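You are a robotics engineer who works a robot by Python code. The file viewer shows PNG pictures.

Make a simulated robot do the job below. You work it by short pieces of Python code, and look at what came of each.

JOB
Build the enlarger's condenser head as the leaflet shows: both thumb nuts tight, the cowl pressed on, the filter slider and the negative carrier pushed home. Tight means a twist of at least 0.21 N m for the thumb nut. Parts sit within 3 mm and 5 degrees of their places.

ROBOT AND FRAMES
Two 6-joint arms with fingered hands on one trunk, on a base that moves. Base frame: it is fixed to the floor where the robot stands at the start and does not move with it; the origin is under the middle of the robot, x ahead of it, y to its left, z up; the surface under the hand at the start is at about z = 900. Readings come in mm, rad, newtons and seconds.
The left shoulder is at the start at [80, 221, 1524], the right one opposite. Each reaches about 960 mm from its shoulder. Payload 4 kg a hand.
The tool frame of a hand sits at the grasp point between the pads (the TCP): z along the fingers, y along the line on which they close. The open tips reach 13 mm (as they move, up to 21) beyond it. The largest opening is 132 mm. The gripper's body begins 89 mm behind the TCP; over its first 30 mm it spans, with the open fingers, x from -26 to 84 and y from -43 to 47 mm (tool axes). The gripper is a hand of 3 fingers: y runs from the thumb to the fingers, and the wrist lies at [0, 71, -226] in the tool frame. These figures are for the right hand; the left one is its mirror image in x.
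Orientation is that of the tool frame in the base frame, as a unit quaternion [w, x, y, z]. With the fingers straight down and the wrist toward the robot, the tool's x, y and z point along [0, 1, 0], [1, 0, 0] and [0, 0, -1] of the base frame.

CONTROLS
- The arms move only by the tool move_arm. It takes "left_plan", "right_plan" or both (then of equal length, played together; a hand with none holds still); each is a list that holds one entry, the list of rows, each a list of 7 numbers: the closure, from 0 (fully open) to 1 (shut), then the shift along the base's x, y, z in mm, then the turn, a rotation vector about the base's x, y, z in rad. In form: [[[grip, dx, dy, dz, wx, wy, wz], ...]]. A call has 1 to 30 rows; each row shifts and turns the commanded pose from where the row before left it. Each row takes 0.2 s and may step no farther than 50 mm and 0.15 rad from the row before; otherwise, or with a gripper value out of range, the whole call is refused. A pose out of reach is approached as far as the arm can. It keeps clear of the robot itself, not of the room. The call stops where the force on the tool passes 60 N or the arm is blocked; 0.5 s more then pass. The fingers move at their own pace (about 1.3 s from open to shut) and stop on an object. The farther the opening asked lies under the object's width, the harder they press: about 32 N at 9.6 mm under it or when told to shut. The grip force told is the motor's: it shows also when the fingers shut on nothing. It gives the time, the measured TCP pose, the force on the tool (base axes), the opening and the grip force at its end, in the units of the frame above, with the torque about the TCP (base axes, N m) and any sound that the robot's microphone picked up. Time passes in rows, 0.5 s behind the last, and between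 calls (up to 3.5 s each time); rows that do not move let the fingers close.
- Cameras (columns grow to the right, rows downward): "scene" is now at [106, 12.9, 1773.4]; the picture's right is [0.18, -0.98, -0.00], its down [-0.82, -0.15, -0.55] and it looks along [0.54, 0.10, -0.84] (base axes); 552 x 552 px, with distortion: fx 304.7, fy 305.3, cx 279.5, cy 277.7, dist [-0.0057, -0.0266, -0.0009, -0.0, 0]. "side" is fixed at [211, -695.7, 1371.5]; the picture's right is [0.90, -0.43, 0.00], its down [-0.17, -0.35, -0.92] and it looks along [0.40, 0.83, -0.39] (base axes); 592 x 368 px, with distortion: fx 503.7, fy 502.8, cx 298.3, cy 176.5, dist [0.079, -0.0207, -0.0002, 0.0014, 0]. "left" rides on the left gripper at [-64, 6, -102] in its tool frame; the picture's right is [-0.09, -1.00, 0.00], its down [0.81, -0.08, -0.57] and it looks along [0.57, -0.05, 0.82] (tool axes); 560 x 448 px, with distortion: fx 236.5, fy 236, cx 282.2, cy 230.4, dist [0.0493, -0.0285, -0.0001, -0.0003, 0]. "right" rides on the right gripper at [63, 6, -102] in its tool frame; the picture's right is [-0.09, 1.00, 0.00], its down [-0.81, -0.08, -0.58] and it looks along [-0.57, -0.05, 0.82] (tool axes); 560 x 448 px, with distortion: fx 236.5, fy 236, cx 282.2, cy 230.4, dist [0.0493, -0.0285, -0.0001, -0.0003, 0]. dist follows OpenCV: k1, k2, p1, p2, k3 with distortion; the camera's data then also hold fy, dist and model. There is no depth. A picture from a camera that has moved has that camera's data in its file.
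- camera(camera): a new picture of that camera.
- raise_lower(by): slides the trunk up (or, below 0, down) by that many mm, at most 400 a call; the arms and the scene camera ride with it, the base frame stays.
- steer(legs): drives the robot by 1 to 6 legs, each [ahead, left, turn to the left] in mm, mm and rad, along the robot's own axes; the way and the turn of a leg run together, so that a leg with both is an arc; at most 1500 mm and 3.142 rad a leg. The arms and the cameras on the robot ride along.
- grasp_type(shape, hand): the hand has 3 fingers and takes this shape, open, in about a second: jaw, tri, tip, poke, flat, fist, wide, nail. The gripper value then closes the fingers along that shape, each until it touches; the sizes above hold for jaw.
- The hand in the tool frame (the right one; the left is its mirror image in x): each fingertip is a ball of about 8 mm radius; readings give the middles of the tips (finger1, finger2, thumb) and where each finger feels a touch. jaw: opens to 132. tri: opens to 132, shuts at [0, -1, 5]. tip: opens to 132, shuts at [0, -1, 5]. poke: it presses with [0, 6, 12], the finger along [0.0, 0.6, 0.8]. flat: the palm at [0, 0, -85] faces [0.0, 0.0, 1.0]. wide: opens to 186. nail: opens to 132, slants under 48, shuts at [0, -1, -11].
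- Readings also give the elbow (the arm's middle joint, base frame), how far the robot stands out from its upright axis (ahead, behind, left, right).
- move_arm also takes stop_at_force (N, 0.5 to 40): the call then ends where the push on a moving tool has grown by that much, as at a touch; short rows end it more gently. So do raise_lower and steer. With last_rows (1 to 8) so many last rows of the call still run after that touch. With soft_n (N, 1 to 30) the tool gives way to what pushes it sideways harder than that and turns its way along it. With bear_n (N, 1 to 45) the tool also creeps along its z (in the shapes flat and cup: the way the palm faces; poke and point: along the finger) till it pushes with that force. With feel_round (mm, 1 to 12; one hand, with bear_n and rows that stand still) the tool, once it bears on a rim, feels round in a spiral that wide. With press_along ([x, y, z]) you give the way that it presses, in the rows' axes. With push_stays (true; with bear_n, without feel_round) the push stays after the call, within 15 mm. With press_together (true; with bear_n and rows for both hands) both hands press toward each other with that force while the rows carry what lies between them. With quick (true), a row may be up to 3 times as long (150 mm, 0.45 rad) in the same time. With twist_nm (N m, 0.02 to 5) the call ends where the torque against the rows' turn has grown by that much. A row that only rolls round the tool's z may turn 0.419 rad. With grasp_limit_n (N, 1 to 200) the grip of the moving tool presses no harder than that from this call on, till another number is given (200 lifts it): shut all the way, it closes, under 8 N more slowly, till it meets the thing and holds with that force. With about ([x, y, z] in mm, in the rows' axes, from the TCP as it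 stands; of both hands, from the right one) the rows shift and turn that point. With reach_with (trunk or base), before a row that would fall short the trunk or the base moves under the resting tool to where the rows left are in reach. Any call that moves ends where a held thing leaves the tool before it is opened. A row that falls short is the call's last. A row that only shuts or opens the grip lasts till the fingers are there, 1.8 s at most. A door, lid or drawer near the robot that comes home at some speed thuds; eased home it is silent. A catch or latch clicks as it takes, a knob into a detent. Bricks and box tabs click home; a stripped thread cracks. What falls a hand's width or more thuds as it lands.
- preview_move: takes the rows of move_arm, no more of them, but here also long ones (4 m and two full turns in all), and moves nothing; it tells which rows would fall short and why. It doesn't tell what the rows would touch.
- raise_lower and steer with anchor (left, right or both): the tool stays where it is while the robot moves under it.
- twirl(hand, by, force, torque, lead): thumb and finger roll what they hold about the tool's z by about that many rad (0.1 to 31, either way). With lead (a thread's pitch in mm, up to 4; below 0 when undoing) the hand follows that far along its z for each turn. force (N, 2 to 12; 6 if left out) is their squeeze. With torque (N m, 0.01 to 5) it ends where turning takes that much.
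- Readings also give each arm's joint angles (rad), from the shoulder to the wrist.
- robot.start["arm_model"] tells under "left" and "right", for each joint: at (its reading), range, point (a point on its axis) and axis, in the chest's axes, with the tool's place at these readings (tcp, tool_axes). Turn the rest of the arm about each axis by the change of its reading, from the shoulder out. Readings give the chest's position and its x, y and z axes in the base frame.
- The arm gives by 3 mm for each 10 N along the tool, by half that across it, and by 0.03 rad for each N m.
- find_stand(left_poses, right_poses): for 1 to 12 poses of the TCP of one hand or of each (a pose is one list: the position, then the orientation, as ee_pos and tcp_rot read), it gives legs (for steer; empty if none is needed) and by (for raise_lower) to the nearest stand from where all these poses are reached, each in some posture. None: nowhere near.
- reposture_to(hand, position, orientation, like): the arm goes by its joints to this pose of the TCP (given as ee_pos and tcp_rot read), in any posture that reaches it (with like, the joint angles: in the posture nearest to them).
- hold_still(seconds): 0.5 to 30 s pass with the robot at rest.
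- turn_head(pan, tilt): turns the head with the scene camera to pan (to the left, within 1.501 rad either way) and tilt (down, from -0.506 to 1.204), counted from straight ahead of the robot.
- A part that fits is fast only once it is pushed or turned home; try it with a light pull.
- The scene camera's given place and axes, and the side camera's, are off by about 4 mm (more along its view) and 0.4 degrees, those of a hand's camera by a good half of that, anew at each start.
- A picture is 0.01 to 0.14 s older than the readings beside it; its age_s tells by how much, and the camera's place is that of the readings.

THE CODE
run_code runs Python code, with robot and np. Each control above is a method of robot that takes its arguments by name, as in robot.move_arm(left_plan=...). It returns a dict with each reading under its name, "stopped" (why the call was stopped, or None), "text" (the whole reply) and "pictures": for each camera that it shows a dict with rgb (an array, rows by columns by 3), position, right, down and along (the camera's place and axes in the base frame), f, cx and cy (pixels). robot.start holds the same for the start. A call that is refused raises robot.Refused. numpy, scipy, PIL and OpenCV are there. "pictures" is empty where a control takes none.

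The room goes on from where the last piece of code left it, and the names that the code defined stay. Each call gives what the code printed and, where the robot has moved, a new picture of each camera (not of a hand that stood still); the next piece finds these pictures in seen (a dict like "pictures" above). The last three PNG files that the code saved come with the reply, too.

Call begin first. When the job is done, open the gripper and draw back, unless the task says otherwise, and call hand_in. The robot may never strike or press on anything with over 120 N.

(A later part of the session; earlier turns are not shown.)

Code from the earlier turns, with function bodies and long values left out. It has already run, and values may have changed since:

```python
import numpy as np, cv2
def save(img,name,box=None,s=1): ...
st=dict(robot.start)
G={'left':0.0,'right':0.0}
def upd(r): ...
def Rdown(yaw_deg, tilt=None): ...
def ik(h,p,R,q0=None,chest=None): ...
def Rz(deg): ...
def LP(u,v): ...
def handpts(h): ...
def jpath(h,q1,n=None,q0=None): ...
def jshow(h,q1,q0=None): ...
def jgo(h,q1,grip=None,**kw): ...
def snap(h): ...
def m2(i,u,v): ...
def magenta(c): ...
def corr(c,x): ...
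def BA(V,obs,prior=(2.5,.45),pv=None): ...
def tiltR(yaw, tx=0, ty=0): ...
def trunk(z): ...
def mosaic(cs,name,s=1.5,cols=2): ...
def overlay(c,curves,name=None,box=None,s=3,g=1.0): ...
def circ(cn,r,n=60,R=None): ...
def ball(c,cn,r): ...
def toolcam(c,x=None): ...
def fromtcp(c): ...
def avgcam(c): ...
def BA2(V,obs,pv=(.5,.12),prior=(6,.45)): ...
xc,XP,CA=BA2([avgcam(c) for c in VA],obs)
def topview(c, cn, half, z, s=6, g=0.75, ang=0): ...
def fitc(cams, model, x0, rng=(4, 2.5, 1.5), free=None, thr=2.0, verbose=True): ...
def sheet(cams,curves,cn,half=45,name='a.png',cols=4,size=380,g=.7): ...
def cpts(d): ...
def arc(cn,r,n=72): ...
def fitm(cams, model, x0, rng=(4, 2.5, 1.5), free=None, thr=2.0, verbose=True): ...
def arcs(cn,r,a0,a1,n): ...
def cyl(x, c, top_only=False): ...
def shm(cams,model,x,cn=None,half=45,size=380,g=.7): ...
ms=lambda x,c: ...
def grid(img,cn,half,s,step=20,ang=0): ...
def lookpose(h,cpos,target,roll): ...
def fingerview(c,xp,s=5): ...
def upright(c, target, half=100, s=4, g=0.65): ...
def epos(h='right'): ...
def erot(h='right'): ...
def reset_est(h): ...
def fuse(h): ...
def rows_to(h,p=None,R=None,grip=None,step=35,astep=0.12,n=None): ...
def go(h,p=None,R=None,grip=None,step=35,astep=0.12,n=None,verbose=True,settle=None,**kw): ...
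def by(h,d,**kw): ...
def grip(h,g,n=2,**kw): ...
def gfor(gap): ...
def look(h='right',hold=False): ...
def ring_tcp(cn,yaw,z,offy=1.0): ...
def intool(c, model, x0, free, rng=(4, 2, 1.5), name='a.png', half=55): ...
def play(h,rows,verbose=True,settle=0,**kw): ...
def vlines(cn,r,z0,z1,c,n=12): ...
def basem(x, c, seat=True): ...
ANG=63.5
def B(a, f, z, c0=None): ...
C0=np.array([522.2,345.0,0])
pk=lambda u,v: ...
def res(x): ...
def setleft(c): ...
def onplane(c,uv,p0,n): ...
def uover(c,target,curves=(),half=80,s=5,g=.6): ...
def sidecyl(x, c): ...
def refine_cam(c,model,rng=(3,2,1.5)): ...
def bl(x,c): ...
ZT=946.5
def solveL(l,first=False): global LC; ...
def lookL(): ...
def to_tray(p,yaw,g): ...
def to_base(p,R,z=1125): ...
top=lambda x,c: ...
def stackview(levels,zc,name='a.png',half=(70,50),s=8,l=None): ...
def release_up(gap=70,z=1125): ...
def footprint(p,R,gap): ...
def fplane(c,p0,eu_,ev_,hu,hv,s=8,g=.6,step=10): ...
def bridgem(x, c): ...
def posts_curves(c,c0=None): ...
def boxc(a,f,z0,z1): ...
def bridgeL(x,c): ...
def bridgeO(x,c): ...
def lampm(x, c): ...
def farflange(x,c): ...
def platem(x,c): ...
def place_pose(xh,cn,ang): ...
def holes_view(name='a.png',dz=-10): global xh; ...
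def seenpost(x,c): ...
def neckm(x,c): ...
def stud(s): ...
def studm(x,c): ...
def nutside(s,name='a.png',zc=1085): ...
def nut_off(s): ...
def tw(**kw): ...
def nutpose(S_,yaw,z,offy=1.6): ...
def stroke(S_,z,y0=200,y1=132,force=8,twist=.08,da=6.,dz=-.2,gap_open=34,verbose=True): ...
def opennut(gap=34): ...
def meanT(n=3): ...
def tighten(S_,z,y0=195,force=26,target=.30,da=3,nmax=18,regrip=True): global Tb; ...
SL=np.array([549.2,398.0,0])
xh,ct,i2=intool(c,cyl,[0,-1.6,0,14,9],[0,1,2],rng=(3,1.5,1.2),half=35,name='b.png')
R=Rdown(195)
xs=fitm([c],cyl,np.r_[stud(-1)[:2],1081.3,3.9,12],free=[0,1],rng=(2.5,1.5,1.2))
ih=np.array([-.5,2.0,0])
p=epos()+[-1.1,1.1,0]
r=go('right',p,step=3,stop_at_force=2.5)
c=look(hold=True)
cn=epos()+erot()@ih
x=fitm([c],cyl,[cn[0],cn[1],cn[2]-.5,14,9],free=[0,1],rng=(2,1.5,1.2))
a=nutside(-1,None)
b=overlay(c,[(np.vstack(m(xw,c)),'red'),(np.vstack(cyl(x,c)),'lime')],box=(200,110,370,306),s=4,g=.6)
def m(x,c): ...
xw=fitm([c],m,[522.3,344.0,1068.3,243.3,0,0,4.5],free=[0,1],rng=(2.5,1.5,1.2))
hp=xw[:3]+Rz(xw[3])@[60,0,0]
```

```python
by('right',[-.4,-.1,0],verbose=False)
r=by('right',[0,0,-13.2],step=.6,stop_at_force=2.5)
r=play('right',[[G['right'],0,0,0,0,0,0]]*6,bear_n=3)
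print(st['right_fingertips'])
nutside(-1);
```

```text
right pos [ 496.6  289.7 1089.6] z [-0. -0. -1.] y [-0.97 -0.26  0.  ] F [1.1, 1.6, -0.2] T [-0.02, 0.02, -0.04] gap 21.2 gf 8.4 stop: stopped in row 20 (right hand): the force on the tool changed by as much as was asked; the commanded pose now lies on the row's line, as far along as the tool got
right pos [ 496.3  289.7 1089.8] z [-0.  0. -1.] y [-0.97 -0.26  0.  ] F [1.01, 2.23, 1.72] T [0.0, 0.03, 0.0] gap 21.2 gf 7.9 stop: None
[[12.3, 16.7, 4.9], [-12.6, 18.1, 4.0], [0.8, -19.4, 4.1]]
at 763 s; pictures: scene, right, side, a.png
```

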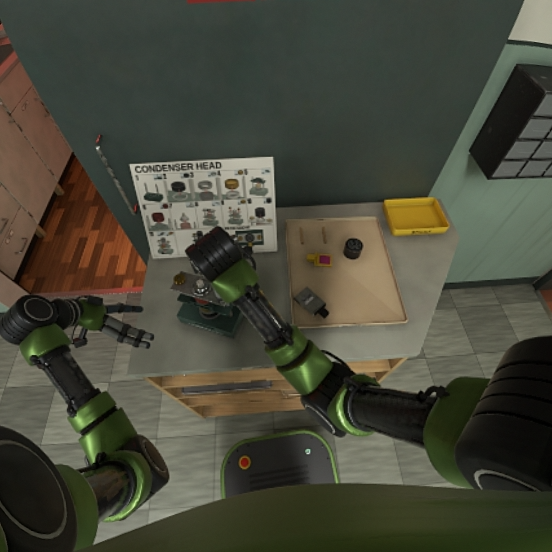

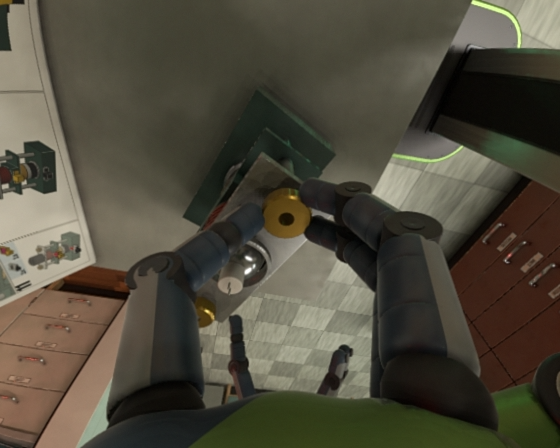

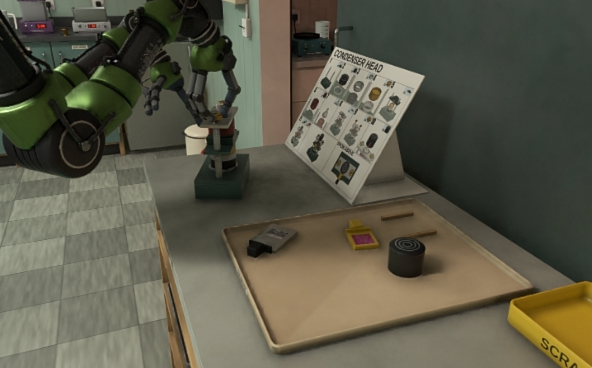

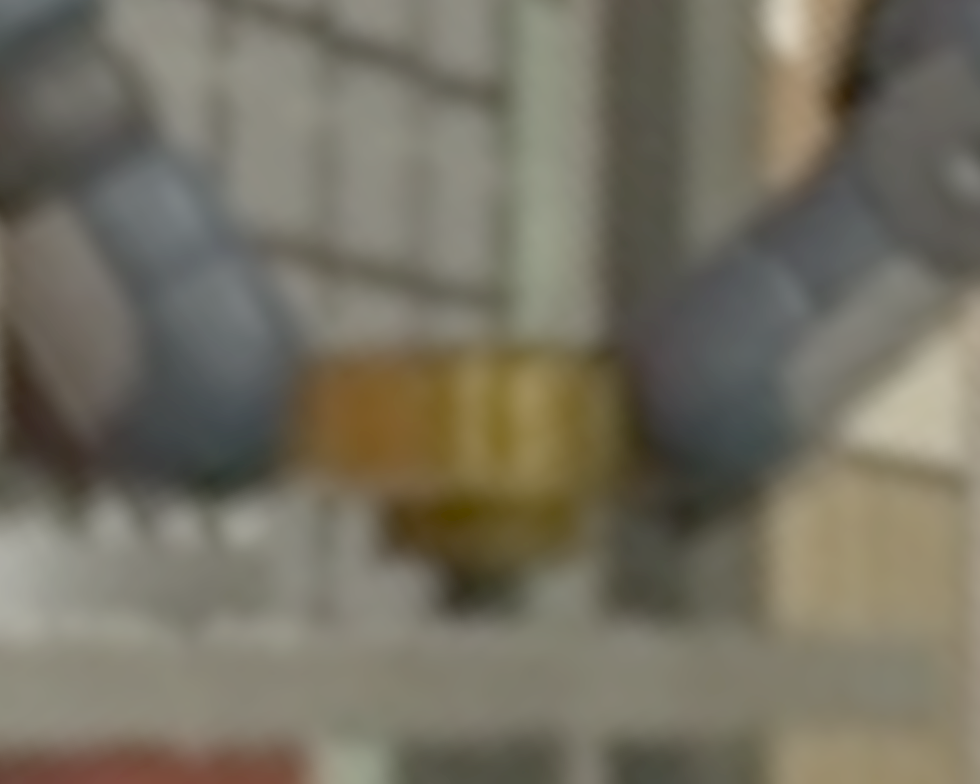

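```python
SR=np.array([494.8,290.1,0])
for y_ in(200,145,138,132): print(y_,ik('right',*nutpose(SR,y_,1088)))
ys=np.linspace(195,141,10);rows=[]
for a,b in zip(ys,ys[1:]):
    d=nutpose(SR,b,0,2)[0]-nutpose(SR,a,0,2)[0];rows.append([G['right'],float(d[0]),float(d[1]),0,0,0,float(np.radians(b-a))])
r=play('right',rows,bear_n=3,twist_nm=.08)
opennut()
if not r['stopped']:
  for i in range(4):
    r=stroke(SR,1087.8-.2*i,y0=198,y1=140)
    opennut()
    if r['stopped']: break
go('right',*nutpose(SR,198,1089),astep=.14)
nutside(-1);
```

```text
200 (array([-0.65,  0.31,  0.  ,  1.92, -0.19, -1.55, -2.9 ]), np.float64(1.1800192227800915e-13), np.float64(0.10153171393327876))
145 (array([-0.75,  0.42,  0.  ,  1.75, -0.72, -1.89, -2.12]), np.float64(2.0094456377752387e-12), np.float64(0.11286320453475396))
138 (array([-0.75,  0.44,  0.  ,  1.72, -0.76, -1.96, -2.03]), np.float64(5.158037817168249e-11), np.float64(0.051660015783749236))
132 (array([-0.75,  0.45,  0.  ,  1.69, -0.79, -2.01, -1.95]), np.float64(0.0025991200156205664), np.float64(2.382025687808209e-09))
right pos [ 494.9  287.8 1088.9] z [-0.  0. -1.] y [-0.78  0.62  0.  ] F [-0.3, 1.5, 2.2] T [0.06, -0.02, 0.01] gap 21.2 gf 7.9 stop: None
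gap 21.6 F0 [0.5  0.21 0.13] -> yaw 139.7 F [1.7, -1.7, 1.2] T [0.02, 0.02, 0.04] gf 7.5 z 1086.6 None
gap 22.5 F0 [-0.7  -0.34  0.35] -> yaw 140.1 F [-2.1, -1.0, 0.1] T [0.0, -0.03, 0.06] gf 7.5 z 1087.2 None
gap 21.3 F0 [-0.19  0.03  0.31] -> yaw 140.1 F [-2.2, -0.2, 0.2] T [0.03, 0.04, 0.05] gf 7.9 z 1088.1 None
gap 20.8 F0 [0.49 0.42 0.21] -> yaw 140.1 F [-0.6, 1.0, -0.1] T [0.02, 0.01, 0.01] gf 6.3 z 1087.1 None
right pos [ 495.6  288.8 1088.3] z [ 0.  0. -1.] y [-0.95 -0.3  -0.  ] F [-0.01, 0.28, 0.26] T [0.04, 0.02, -0.01] gap 32.6 gf 0.2 stop: None
at 799 s; pictures: scene, right, side, a.png
```

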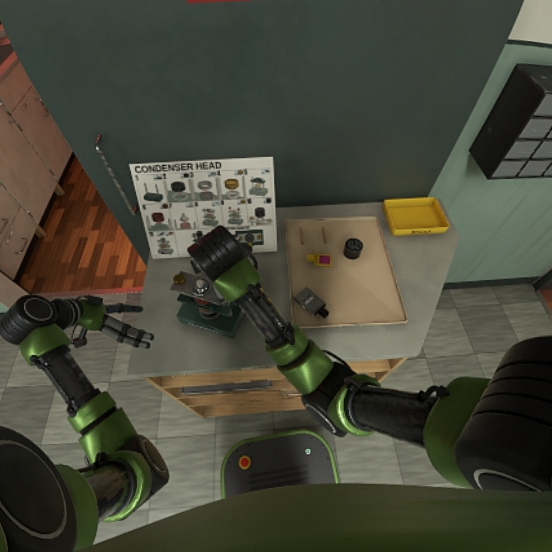

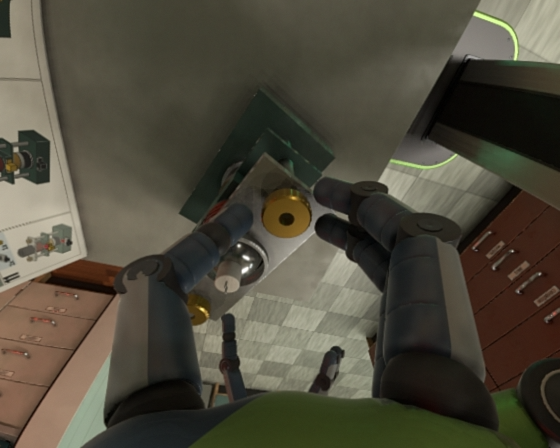

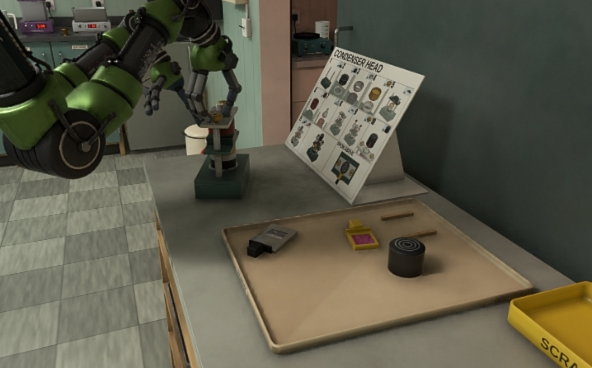

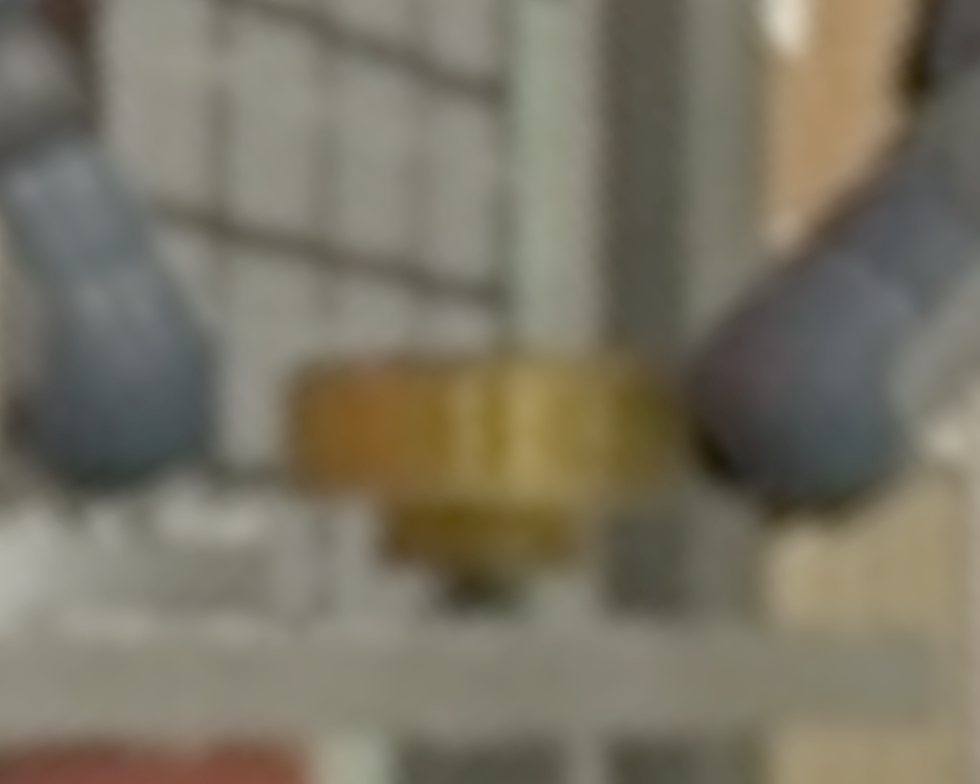

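```python
for i in range(16):
    r=stroke(SR,max(1084.5,1087.0-.2*i),y0=198,y1=140)
    Tz=st['right_ft_torque'][2]
    opennut()
    if r['stopped'] or Tz>.11: break
go('right',*nutpose(SR,198,1086),astep=.14)
nutside(-1);
```

```text
gap 19.6 F0 [0.58 0.26 0.39] -> yaw 139.9 F [-1.5, -0.6, -0.4] T [-0.02, 0.01, 0.03] gf 5.8 z 1085.1 None
gap 21.2 F0 [0.19 0.23 0.43] -> yaw 140.3 F [-0.3, 2.1, -0.2] T [0.03, 0.03, 0.04] gf 5.3 z 1086.4 None
gap 20.9 F0 [ 0.05 -0.11  0.2 ] -> yaw 140.1 F [-2.1, 1.0, -0.4] T [0.01, 0.01, 0.02] gf 5.8 z 1087.6 None
gap 21.5 F0 [0.45 0.5  0.28] -> yaw 140.1 F [1.6, 1.7, 0.6] T [0.01, -0.01, 0.02] gf 6.9 z 1085.7 None
gap 21.8 F0 [-0.14  0.02  0.36] -> yaw 139.9 F [0.1, -1.5, 0.1] T [-0.02, 0.02, 0.04] gf 7.0 z 1086.5 None
gap 22.5 F0 [-0.89 -0.35  0.07] -> yaw 139.9 F [-2.2, 1.5, 0.4] T [0.06, 0.05, 0.01] gf 7.3 z 1087.0 None
gap 21.8 F0 [0.68 0.15 0.34] -> yaw 140.2 F [0.5, 2.4, 0.7] T [0.03, -0.03, 0.04] gf 8.0 z 1086.2 None
gap 20.8 F0 [ 0.25  0.59 -0.23] -> yaw 140.0 F [-0.7, -0.4, -0.9] T [0.0, 0.04, 0.02] gf 5.1 z 1086.1 None
gap 21.5 F0 [ 0.2  -0.17  0.14] -> yaw 140.3 F [-0.8, 2.4, 0.4] T [0.03, -0.02, -0.02] gf 8.1 z 1084.5 None
gap 22.8 F0 [-0.62  0.2   0.3 ] -> yaw 140.1 F [-1.8, 1.1, -0.3] T [0.01, 0.01, 0.04] gf 5.7 z 1085.8 None
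gap 21.6 F0 [-0.5  -0.18  0.16] -> yaw 140.1 F [-2.7, -0.2, 0.3] T [0.01, 0.02, 0.05] gf 8.2 z 1084.3 None
gap 20.4 F0 [-0.1  -0.2   0.32] -> yaw 140.2 F [-1.1, -2.3, -0.5] T [0.03, -0.01, 0.05] gf 7.7 z 1085.0 None
gap 23.2 F0 [0.96 0.24 0.23] -> yaw 140.1 F [-0.6, 0.2, 0.9] T [0.04, 0.0, 0.01] gf 7.8 z 1084.4 None
gap 21.1 F0 [0.76 0.18 0.36] -> yaw 140.0 F [-1.4, 0.2, 2.8] T [0.01, 0.05, 0.03] gf 8.0 z 1085.4 None
gap 20.4 F0 [-0.23  0.05  0.27] -> yaw 140.2 F [2.6, -0.6, -0.9] T [0.01, 0.0, 0.01] gf 7.9 z 1084.4 None
gap 20.8 F0 [-0.01 -0.02  0.24] -> yaw 140.2 F [-1.7, 1.1, 0.0] T [-0.02, 0.02, 0.0] gf 8.2 z 1083.9 None
right pos [ 497.4  290.5 1086.3] z [-0. -0. -1.] y [-0.95 -0.3   0.  ] F [-0.08, -0.02, 0.02] T [0.02, -0.01, 0.05] gap 34.4 gf 0.0 stop: None
at 920 s; pictures: scene, side, a.png
```

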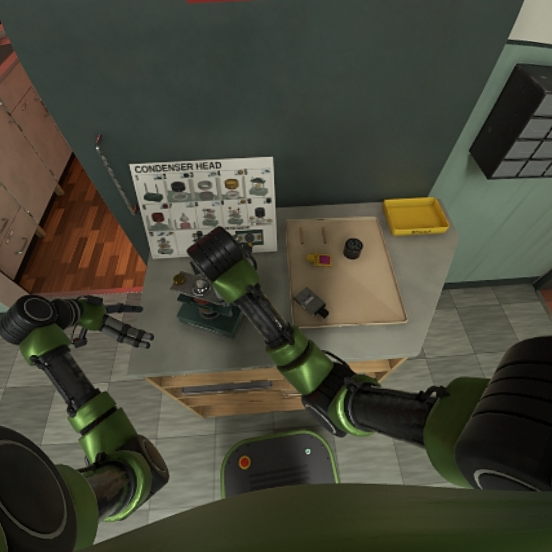

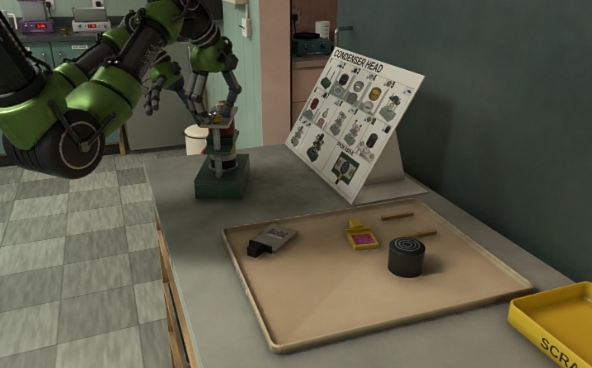

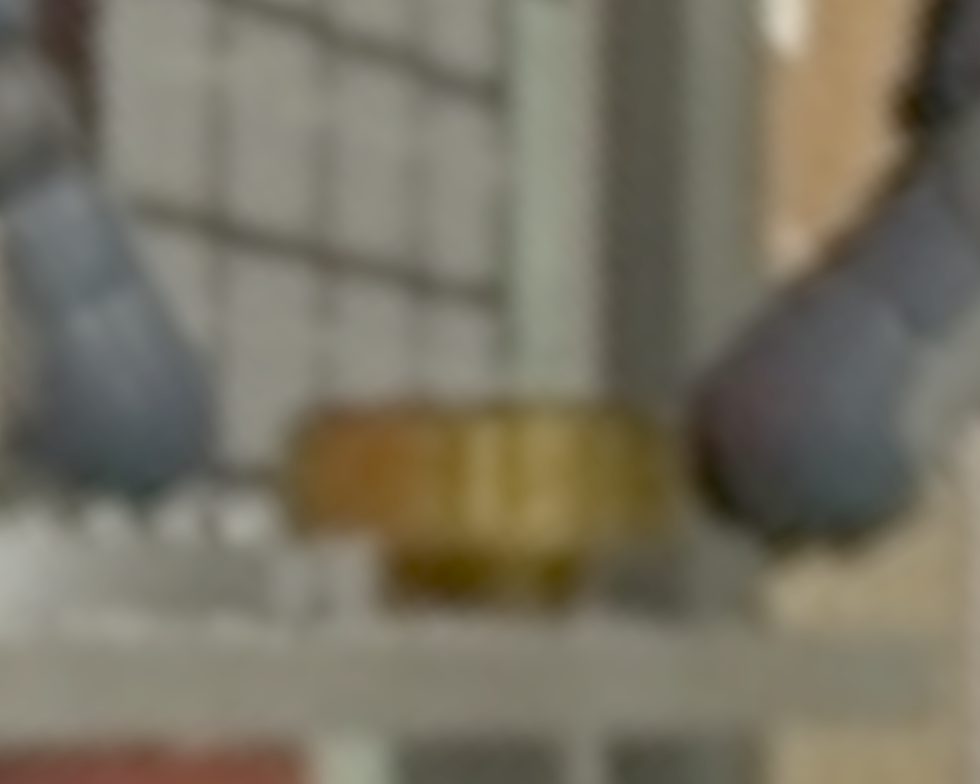

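```python
seated=False
for i in range(10):
    r=stroke(SR,1084.2,y0=198,y1=140,da=5,dz=-.15,force=9)
    Tz=st['right_ft_torque'][2]
    if r['stopped'] or Tz>.11: seated=True;break
    opennut()
if seated: y=tighten(SR,1084.0,y0=198,nmax=9,da=5,target=.29,force=24)
nutside(-1);
```

```text
gap 20.9 F0 [-0.19  0.32  0.23] -> yaw 140.1 F [-1.2, -1.4, -0.5] T [0.0, 0.01, -0.01] gf 6.6 z 1085.5 None
gap 22.0 F0 [0.54 0.45 0.46] -> yaw 140.4 F [-0.5, -1.6, -0.6] T [0.01, -0.01, 0.01] gf 6.6 z 1085.1 None
gap 21.7 F0 [0.03 0.31 0.35] -> yaw 140.3 F [-0.4, -0.9, 0.1] T [0.0, 0.02, 0.04] gf 8.7 z 1084.8 None
gap 21.9 F0 [0.09 0.36 0.1 ] -> yaw 140.1 F [3.3, 1.4, -0.4] T [0.0, -0.01, 0.0] gf 9.0 z 1085.2 None
gap 22.6 F0 [0.7  0.24 0.25] -> yaw 140.1 F [-0.7, -1.2, -0.3] T [0.01, 0.04, 0.06] gf 8.8 z 1083.5 None
gap 23.2 F0 [ 0.29 -0.1   0.24] -> yaw 175.7 F [1.5, 2.5, 0.3] T [0.0, 0.03, 0.05] gf 8.8 z 1083.6 stopped in row 6 (right hand): the torque grew by the amount asked; the commanded pose is now the measured one
free torque [-0.01  0.01  0.01]
right pos [ 496.4  290.  1082.9] z [ 0.  0. -1.] y [-0.95 -0.31 -0.  ] F [1.1, 0.23, 0.39] T [-0.01, 0.02, 0.06] gap 19.0 gf 23.8 stop: None
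193 Tz 0.087 F [ 2.45 -1.32 -0.29] gap 19.0 gf 24.2
188 Tz 0.058 F [ 1.68 -2.97  0.05] gap 18.5 gf 23.9
183 Tz 0.104 F [-0.98 -4.06  0.12] gap 18.8 gf 23.6
178 Tz 0.144 F [-0.63 -3.6   0.14] gap 18.8 gf 24.0
173 Tz 0.141 F [-1.18 -3.61 -0.11] gap 17.5 gf 23.9
168 Tz 0.15 F [-0.94 -4.19 -0.12] gap 18.2 gf 24.6
163 Tz 0.164 F [-3.91 -5.07 -0.01] gap 18.5 gf 24.4
158 Tz 0.186 F [-4.25 -5.31  0.05] gap 18.5 gf 24.1
153 Tz 0.189 F [-3.77 -5.66  0.1 ] gap 18.8 gf 23.9
at 991 s; pictures: scene, right, side, a.png
```

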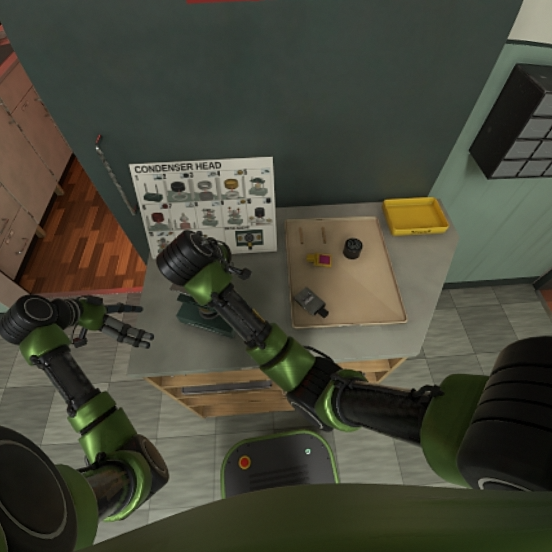

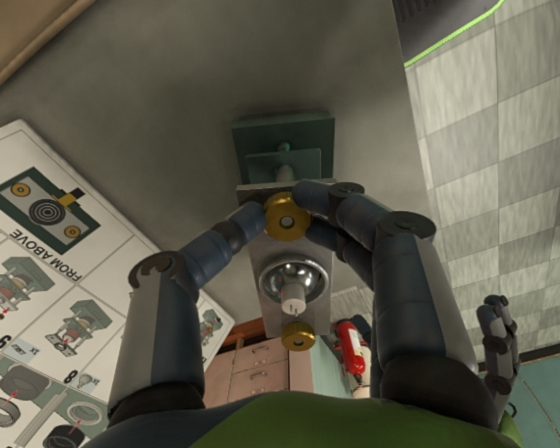

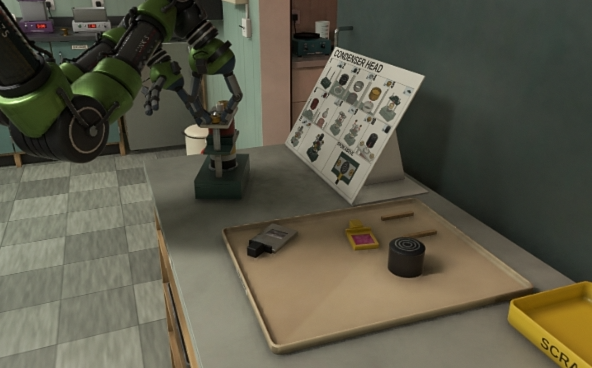

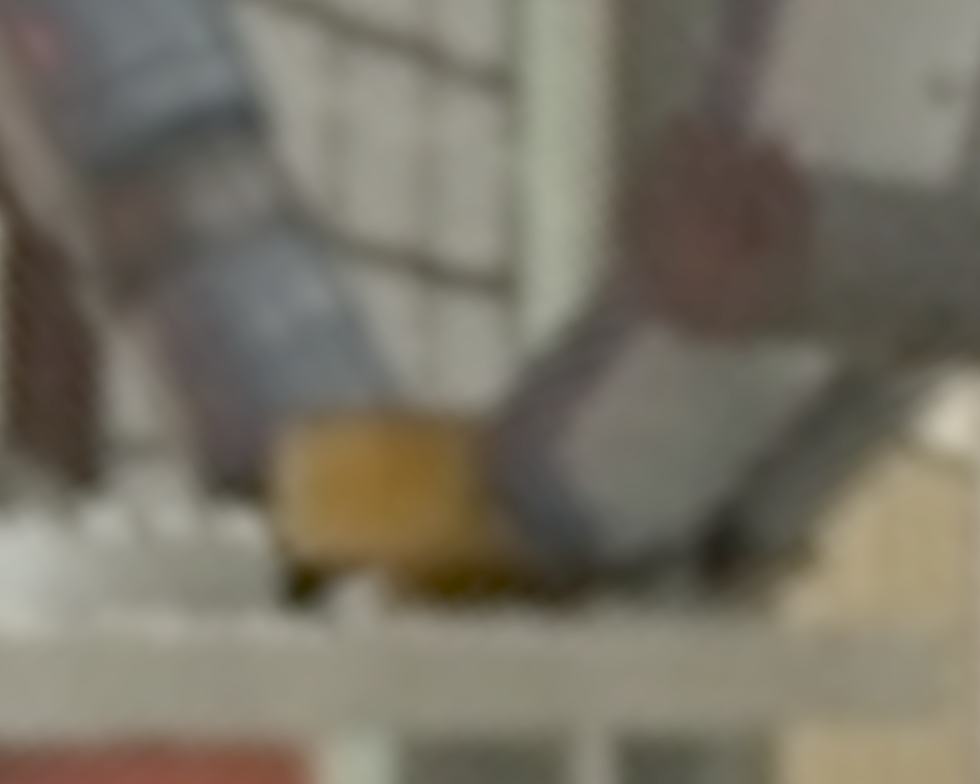

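```python
opennut(36)
go('right',*nutpose(SR,198,1090),astep=.14)
c=look(hold=True)
x=fitm([c],cyl,[SR[0],SR[1],1083.2,14,9],free=[0,1],rng=(2,1.5,1.2))
x1=fitm([c],lambda x,c:basem(x,c,False)[:4],[C0[0],C0[1],ZT,ANG,85,50,947.5,33.7,7,60],free=[0,1,3],rng=(3,2,1.5))
SR=np.r_[(SR[:2]+x[:2])/2,0]
y=tighten(SR,1084.2,y0=198,nmax=12,da=4,target=.29,force=26)
nutside(-1);
```

```text
right pos [ 496.7  291.5 1092.4] z [-0.    0.01 -1.  ] y [-0.95 -0.3   0.  ] F [-0.47, -0.05, -0.11] T [-0.01, 0.02, -0.01] gap 37.7 gf 0.1 stop: None
fit [ 494.17  289.84 1083.2    14.      9.  ] rms 0.22
fit [521.38 343.37 946.5   63.51  85.    50.   947.5   33.7    7.    60.  ] rms 0.3
free torque [-0.02  0.   -0.01]
right pos [ 497.6  292.1 1085.5] z [ 0.01  0.01 -1.  ] y [-0.95 -0.31 -0.01] F [0.2, 0.66, 0.2] T [-0.02, -0.08, 0.07] gap 20.6 gf 26.0 stop: None
194 Tz 0.103 F [ 0.74  1.99 -0.02] gap 20.5 gf 26.1
190 Tz 0.034 F [-1.98 -4.08  8.56] gap 18.6 gf 26.0
186 Tz 0.208 F [-1.6  -3.6   8.13] gap 18.6 gf 25.5
182 Tz 0.208 F [-1.68 -3.67  8.48] gap 18.7 gf 25.7
178 Tz 0.261 F [-3.96 -3.5   8.93] gap 18.7 gf 26.0
174 Tz 0.277 F [-4.55 -3.49  8.1 ] gap 18.7 gf 26.0
170 Tz 0.313 F [-4.   -3.55  8.85] gap 18.7 gf 26.0
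at 1016 s; pictures: scene, right, side, a.png
```

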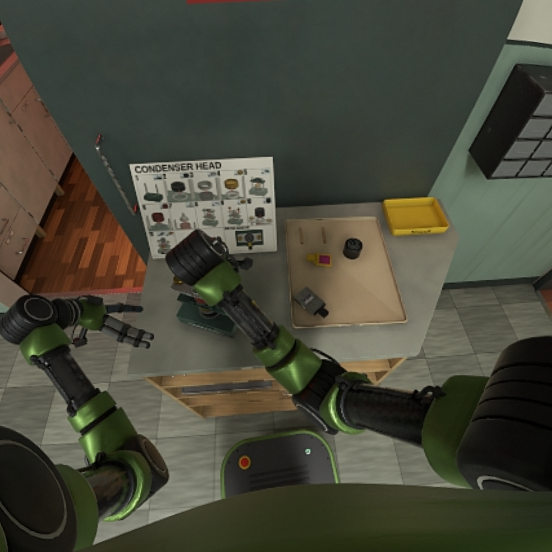

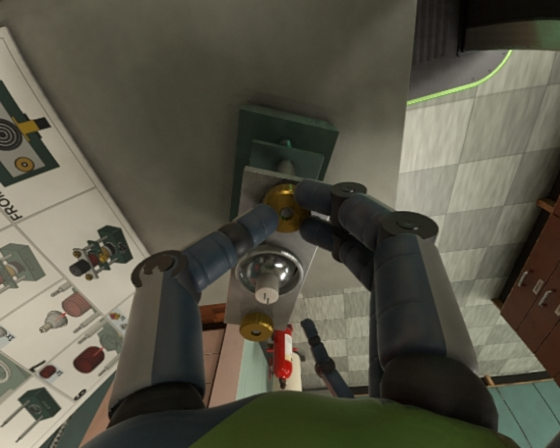

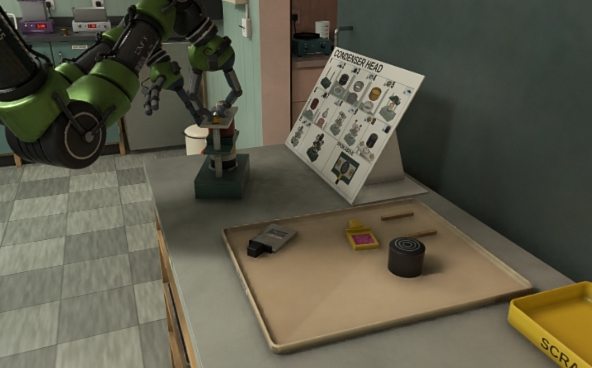

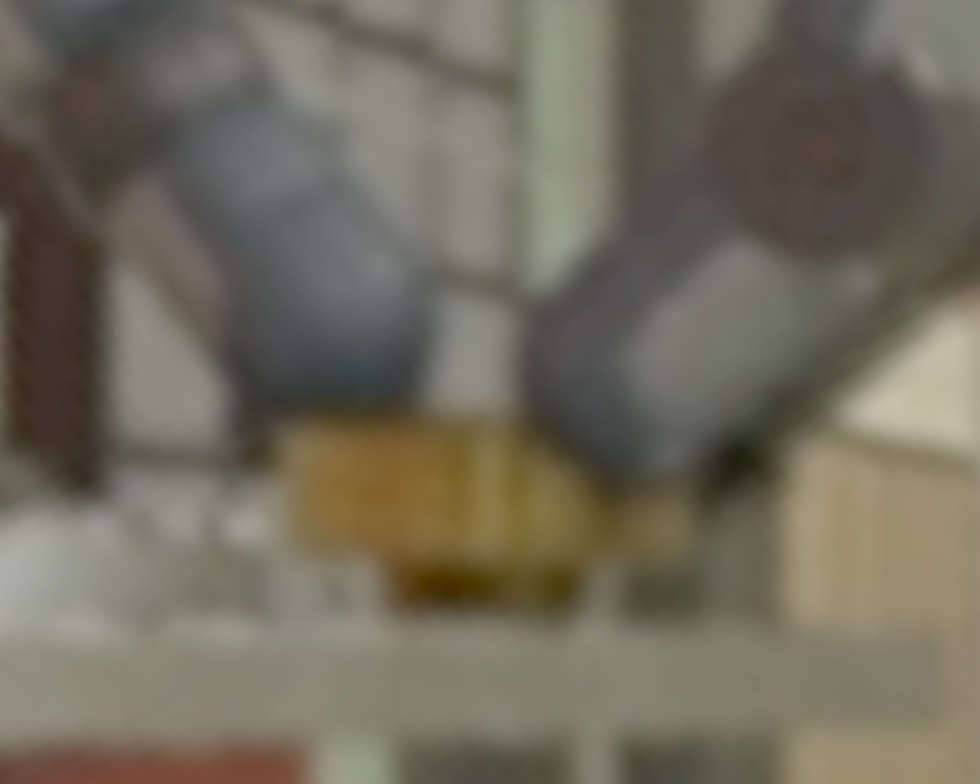

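```python
def regrip_low(S_,yaw,force):
    grip('right',gfor(36),n=3,verbose=False)
    go('right',*nutpose(S_,yaw,1088),astep=.14,verbose=False)
    c=look(hold=True)
    x,ct,im=intool(c,cyl,[0,-1.6,-4.8,14,9],[0,1],rng=(3,1.5,1.2),name=None,half=35)
    by('right',erot()@[x[0],-x[1]-1.8,0],verbose=False)
    r=by('right',[0,0,-9],step=.6,stop_at_force=2.5)
    by('right',[0,0,.3],verbose=False)
    Tb,_=meanT(4);print('free torque',Tb,_)
    grip('right',gfor(4),n=3,grasp_limit_n=force)
def turn_steps(n,da,target,offy=1.8):
    for i in range(n):
        o=erot()[:,1]*offy;d=o-Rz(-da)@o
        r=play('right',[[G['right'],float(d[0]),float(d[1]),0,0,0,float(-np.radians(da))]],verbose=False)
        T,F=meanT(4);o=erot()[:,1]*offy;Tn=T[2]-(o[0]*F[1]-o[1]*F[0])/1000
        print((i+1)*da,'Tz',round(Tn,3),'F',F,'gap',st['right_finger_gap'],'gf',st['right_grasp_force'])
        if Tn>=target or r['stopped']: break
regrip_low(SR,190,26)
turn_steps(12,3,.29)
print(st['right_fingertips'],st.get('right_touch'))
nutside(-1);
```

```text
fit [-1.99 -2.68 -4.8  14.    9.  ] rms 0.39
right pos [ 496.4  293.8 1081.1] z [-0.01  0.   -1.  ] y [-0.99 -0.16  0.01] F [-0.8, -0.6, -0.7] T [0.03, -0.03, -0.02] gap 38.1 gf 0.0 stop: stopped in row 10 (right hand): the force on the tool changed by as much as was asked; the commanded pose now lies on the row's line, as far along as the tool got
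free torque [-0.01 -0.02 -0.  ] [ 0.05 -0.17  0.62]
right pos [ 496.9  292.3 1083.4] z [-0.01  0.   -1.  ] y [-0.99 -0.16  0.01] F [0.79, 0.21, 0.63] T [-0.03, 0.05, -0.03] gap 20.2 gf 25.9 stop: None
3 Tz 0.091 F [2.07 2.08 0.01] gap 20.8 gf 25.5
6 Tz 0.185 F [ 0.86  2.67 -0.16] gap 20.2 gf 25.8
9 Tz 0.279 F [1.02 2.46 0.09] gap 20.5 gf 26.1
12 Tz 0.372 F [ 3.32  2.53 -0.01] gap 20.6 gf 26.2
[[12.1, 18.1, 5.2], [-12.3, 15.1, 3.9], [0.1, -17.2, 2.6]] [[8.1, 15.0, 4.8], [-7.7, 11.8, 3.8], [1.3, -11.6, 2.6]]
at 1040 s; pictures: scene, right, side, a.png
```

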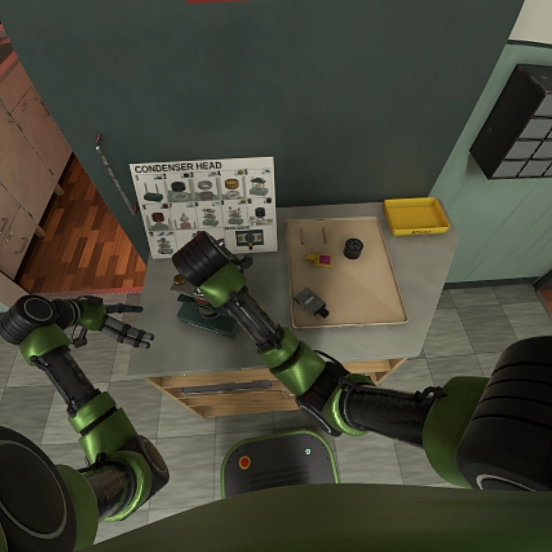

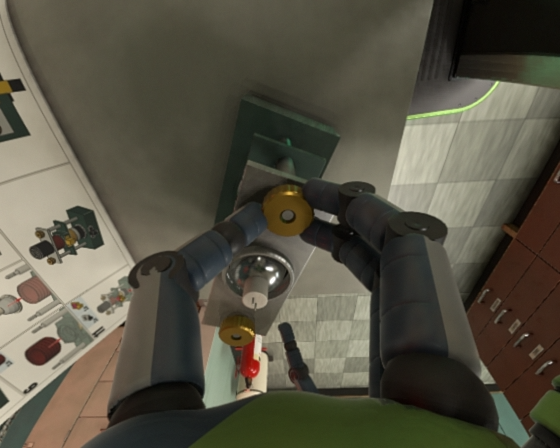

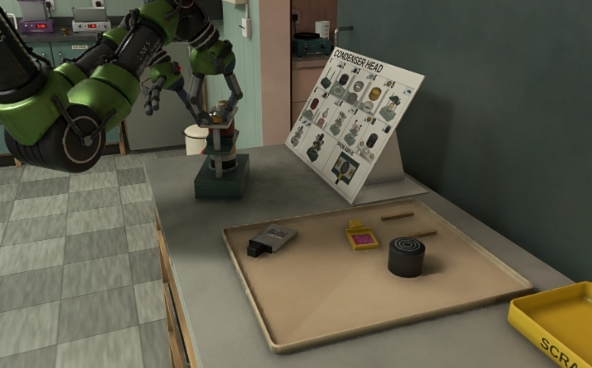

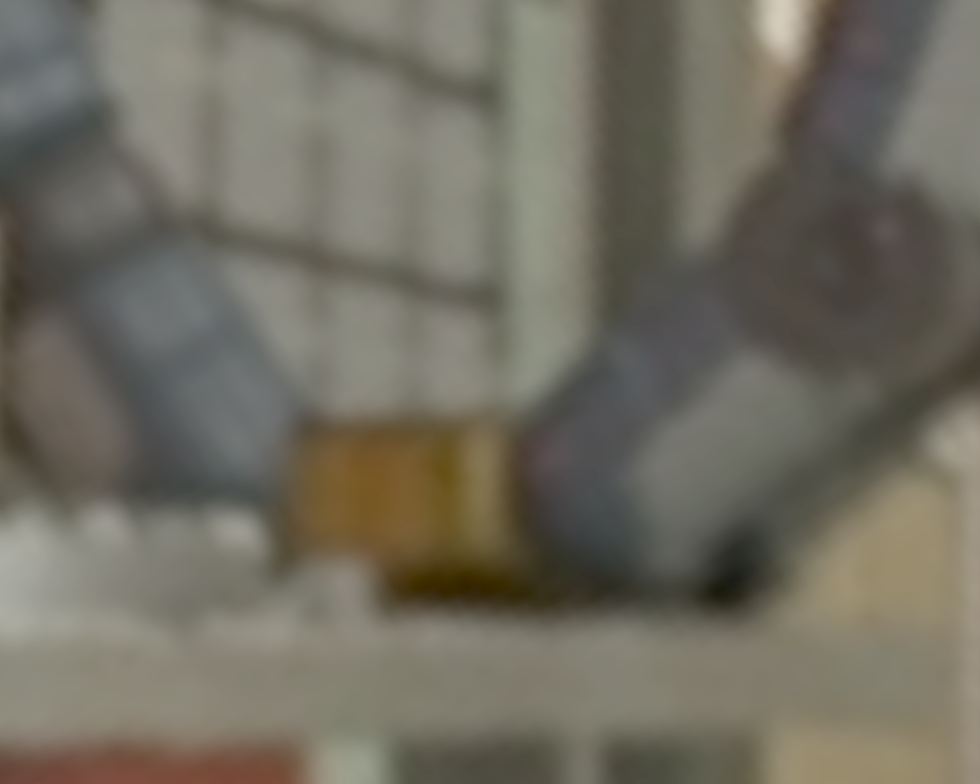

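```python
grip('right',gfor(38),n=3,verbose=False)
r=by('right',[0,0,30],step=5,stop_at_force=4)
go('right',np.r_[epos()[:2],1135],verbose=False,settle=0)
go('right',*nutpose(SL,190,1135),verbose=False,settle=0)
go('right',*nutpose(SL,190,1100),verbose=False)
regrip_low(SL,190,26)
turn_steps(12,2.5,.27)
print(st['right_fingertips'],st.get('right_touch'))
nutside(1);
```

```text
right pos [ 497.   292.4 1111.3] z [-0.    0.01 -1.  ] y [-1.    0.04  0.  ] F [-0.6, 0.2, -0.1] T [0.01, -0.01, -0.01] gap 37.3 gf 0.1 stop: None
fit [ 0.87 -0.37 -4.8  14.    9.  ] rms 0.34
right pos [ 553.5  397.  1082.1] z [ 0. -0. -1.] y [-0.98 -0.18 -0.  ] F [-0.9, -0.4, 0.4] T [-0.05, 0.02, -0.01] gap 35.6 gf 0.0 stop: stopped in row 15 (right hand): the force on the tool changed by as much as was asked; the commanded pose now lies on the row's line, as far along as the tool got
free torque [-0.    0.01  0.01] [ 0.07 -0.03  0.2 ]
right pos [ 553.1  397.7 1082.1] z [ 0. -0. -1.] y [-0.98 -0.18 -0.  ] F [-0.92, -0.15, 0.31] T [0.03, 0.09, -0.08] gap 24.0 gf 26.0 stop: None
2.5 Tz 0.062 F [-1.1  -1.79  0.04] gap 23.6 gf 26.3
5.0 Tz 0.143 F [-1.59 -2.54  0.14] gap 23.4 gf 26.1
7.5 Tz 0.199 F [-3.99 -4.65  0.24] gap 23.3 gf 25.8
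10.0 Tz 0.229 F [-4.07 -4.7   0.02] gap 23.2 gf 26.4
12.5 Tz 0.262 F [-3.96 -4.15 -0.09] gap 21.9 gf 26.2
15.0 Tz 0.273 F [-4.37 -4.73 -0.03] gap 22.0 gf 26.6
[[12.0, 16.8, 5.0], [-11.6, 18.9, 3.7], [-0.7, -16.1, 3.1]] [[9.3, 13.4, 4.9], [-9.1, 13.5, 4.4], [0.0, -10.3, 2.4]]
at 1075 s; pictures: scene, right, side, a.png
```

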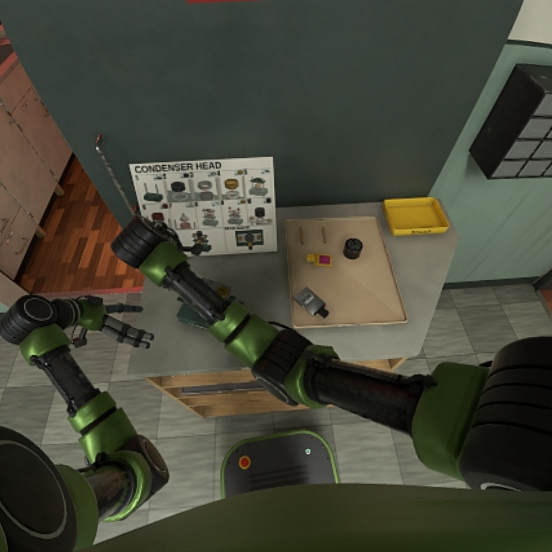

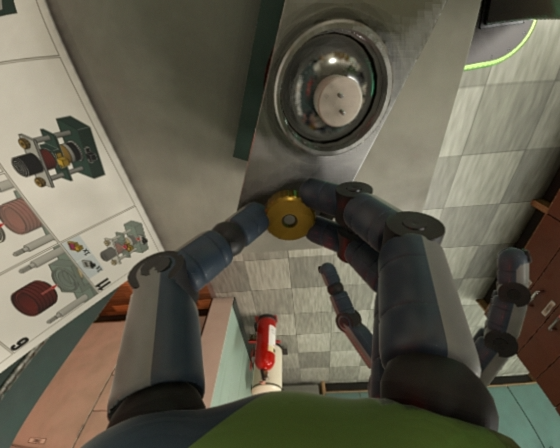

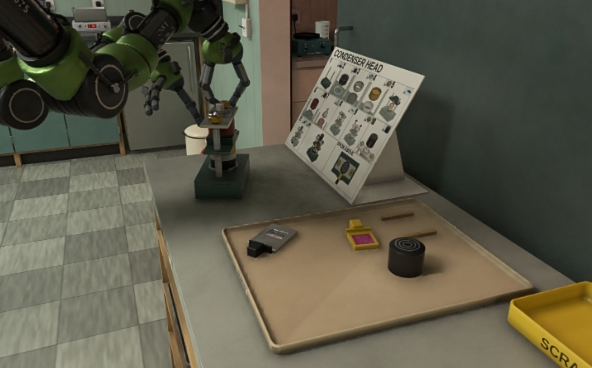

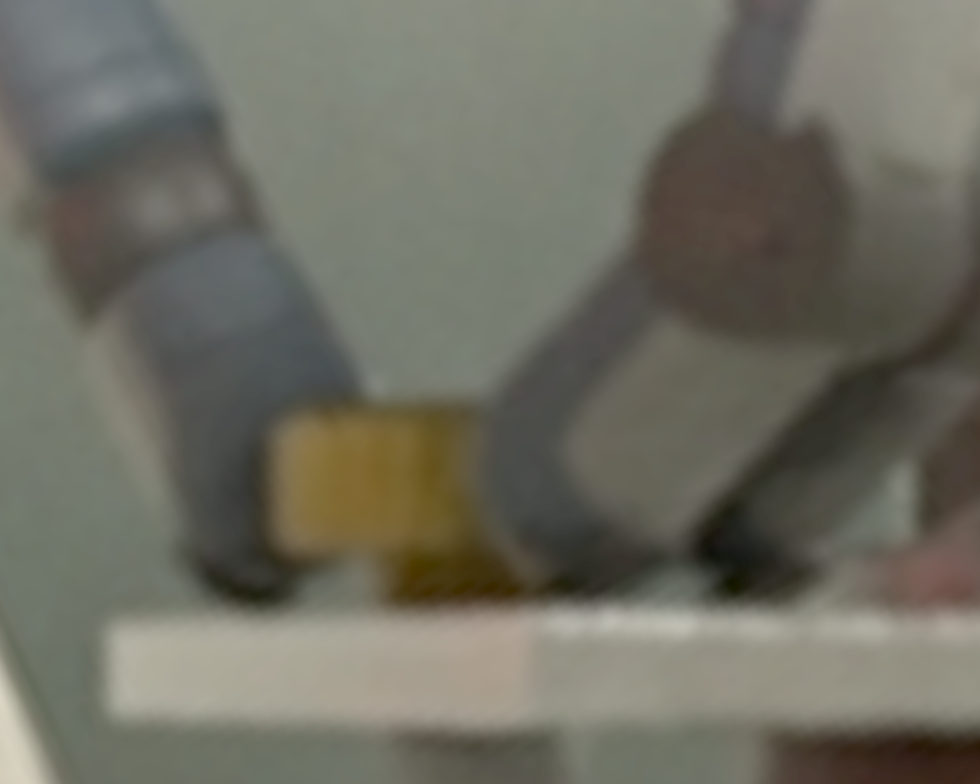

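```python
turn_steps(4,2.5,.31,offy=2.8)
grip('right',gfor(38),n=3,verbose=False)
r=by('right',[0,0,30],step=5,stop_at_force=4)
go('right',[522,344,1140],Rdown(165))
cT=look(hold=True)
xw=fitm([cT],platem,[522,344,1068.3,243.4,0,0,4.5],free=[0,1,3],rng=(2.5,1.5,1.2))
l=lookL();save(uover(l,C0+[0,0,1060],[],half=(100,50),s=7),'c.png')
go('right',[540,200,1140],Rdown(165),verbose=False,settle=0)
go('right',[620,0,1080],Rdown(150),verbose=False,settle=0)
upd(robot.grasp_type(shape='jaw',hand='right'));G['right']=0
go('right',[681,-130,1000],Rdown(135),grip=gfor(72))
c=look(hold=True)
x=fitm([c,CA[2],CA[3],CA[1],CA[5]],cyl,[681,-129.7,955,29,46],rng=(3,1.5,1.2));xcw=x
mosaic(shm([c,CA[2],CA[3],CA[1]],cyl,x,cn=[681,-130,935],half=55,size=420),'a.png',1,4)
```

```text
2.5 Tz 0.3 F [-3.71 -2.27 -0.12] gap 22.4 gf 26.0
5.0 Tz 0.323 F [-3.9  -2.68  0.24] gap 22.4 gf 25.5
right pos [ 552.9  396.4 1112.6] z [ 0.01  0.   -1.  ] y [-0.99  0.17 -0.01] F [0.3, -0.5, 0.2] T [0.02, -0.04, -0.02] gap 38.3 gf 0.1 stop: None
right pos [ 523.1  344.8 1142.4] z [-0.  0. -1.] y [-0.96  0.27  0.  ] F [-0.64, -0.66, 0.41] T [-0.03, 0.01, 0.04] gap 38.3 gf 0.1 stop: None
fit [ 521.97  343.29 1068.3   242.76    0.      0.      4.5 ] rms 0.41
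right pos [ 679.7 -129.2 1001.1] z [-0.  0. -1.] y [-0.71  0.71  0.  ] F [0.12, -0.34, -0.08] T [0.03, 0.01, 0.01] gap 71.5 gf 0.0 stop: None
fit [ 681.74 -129.28  950.12   28.86   41.3 ] rms 0.3
at 1093 s; pictures: scene, right, side, c.png, a.png
```

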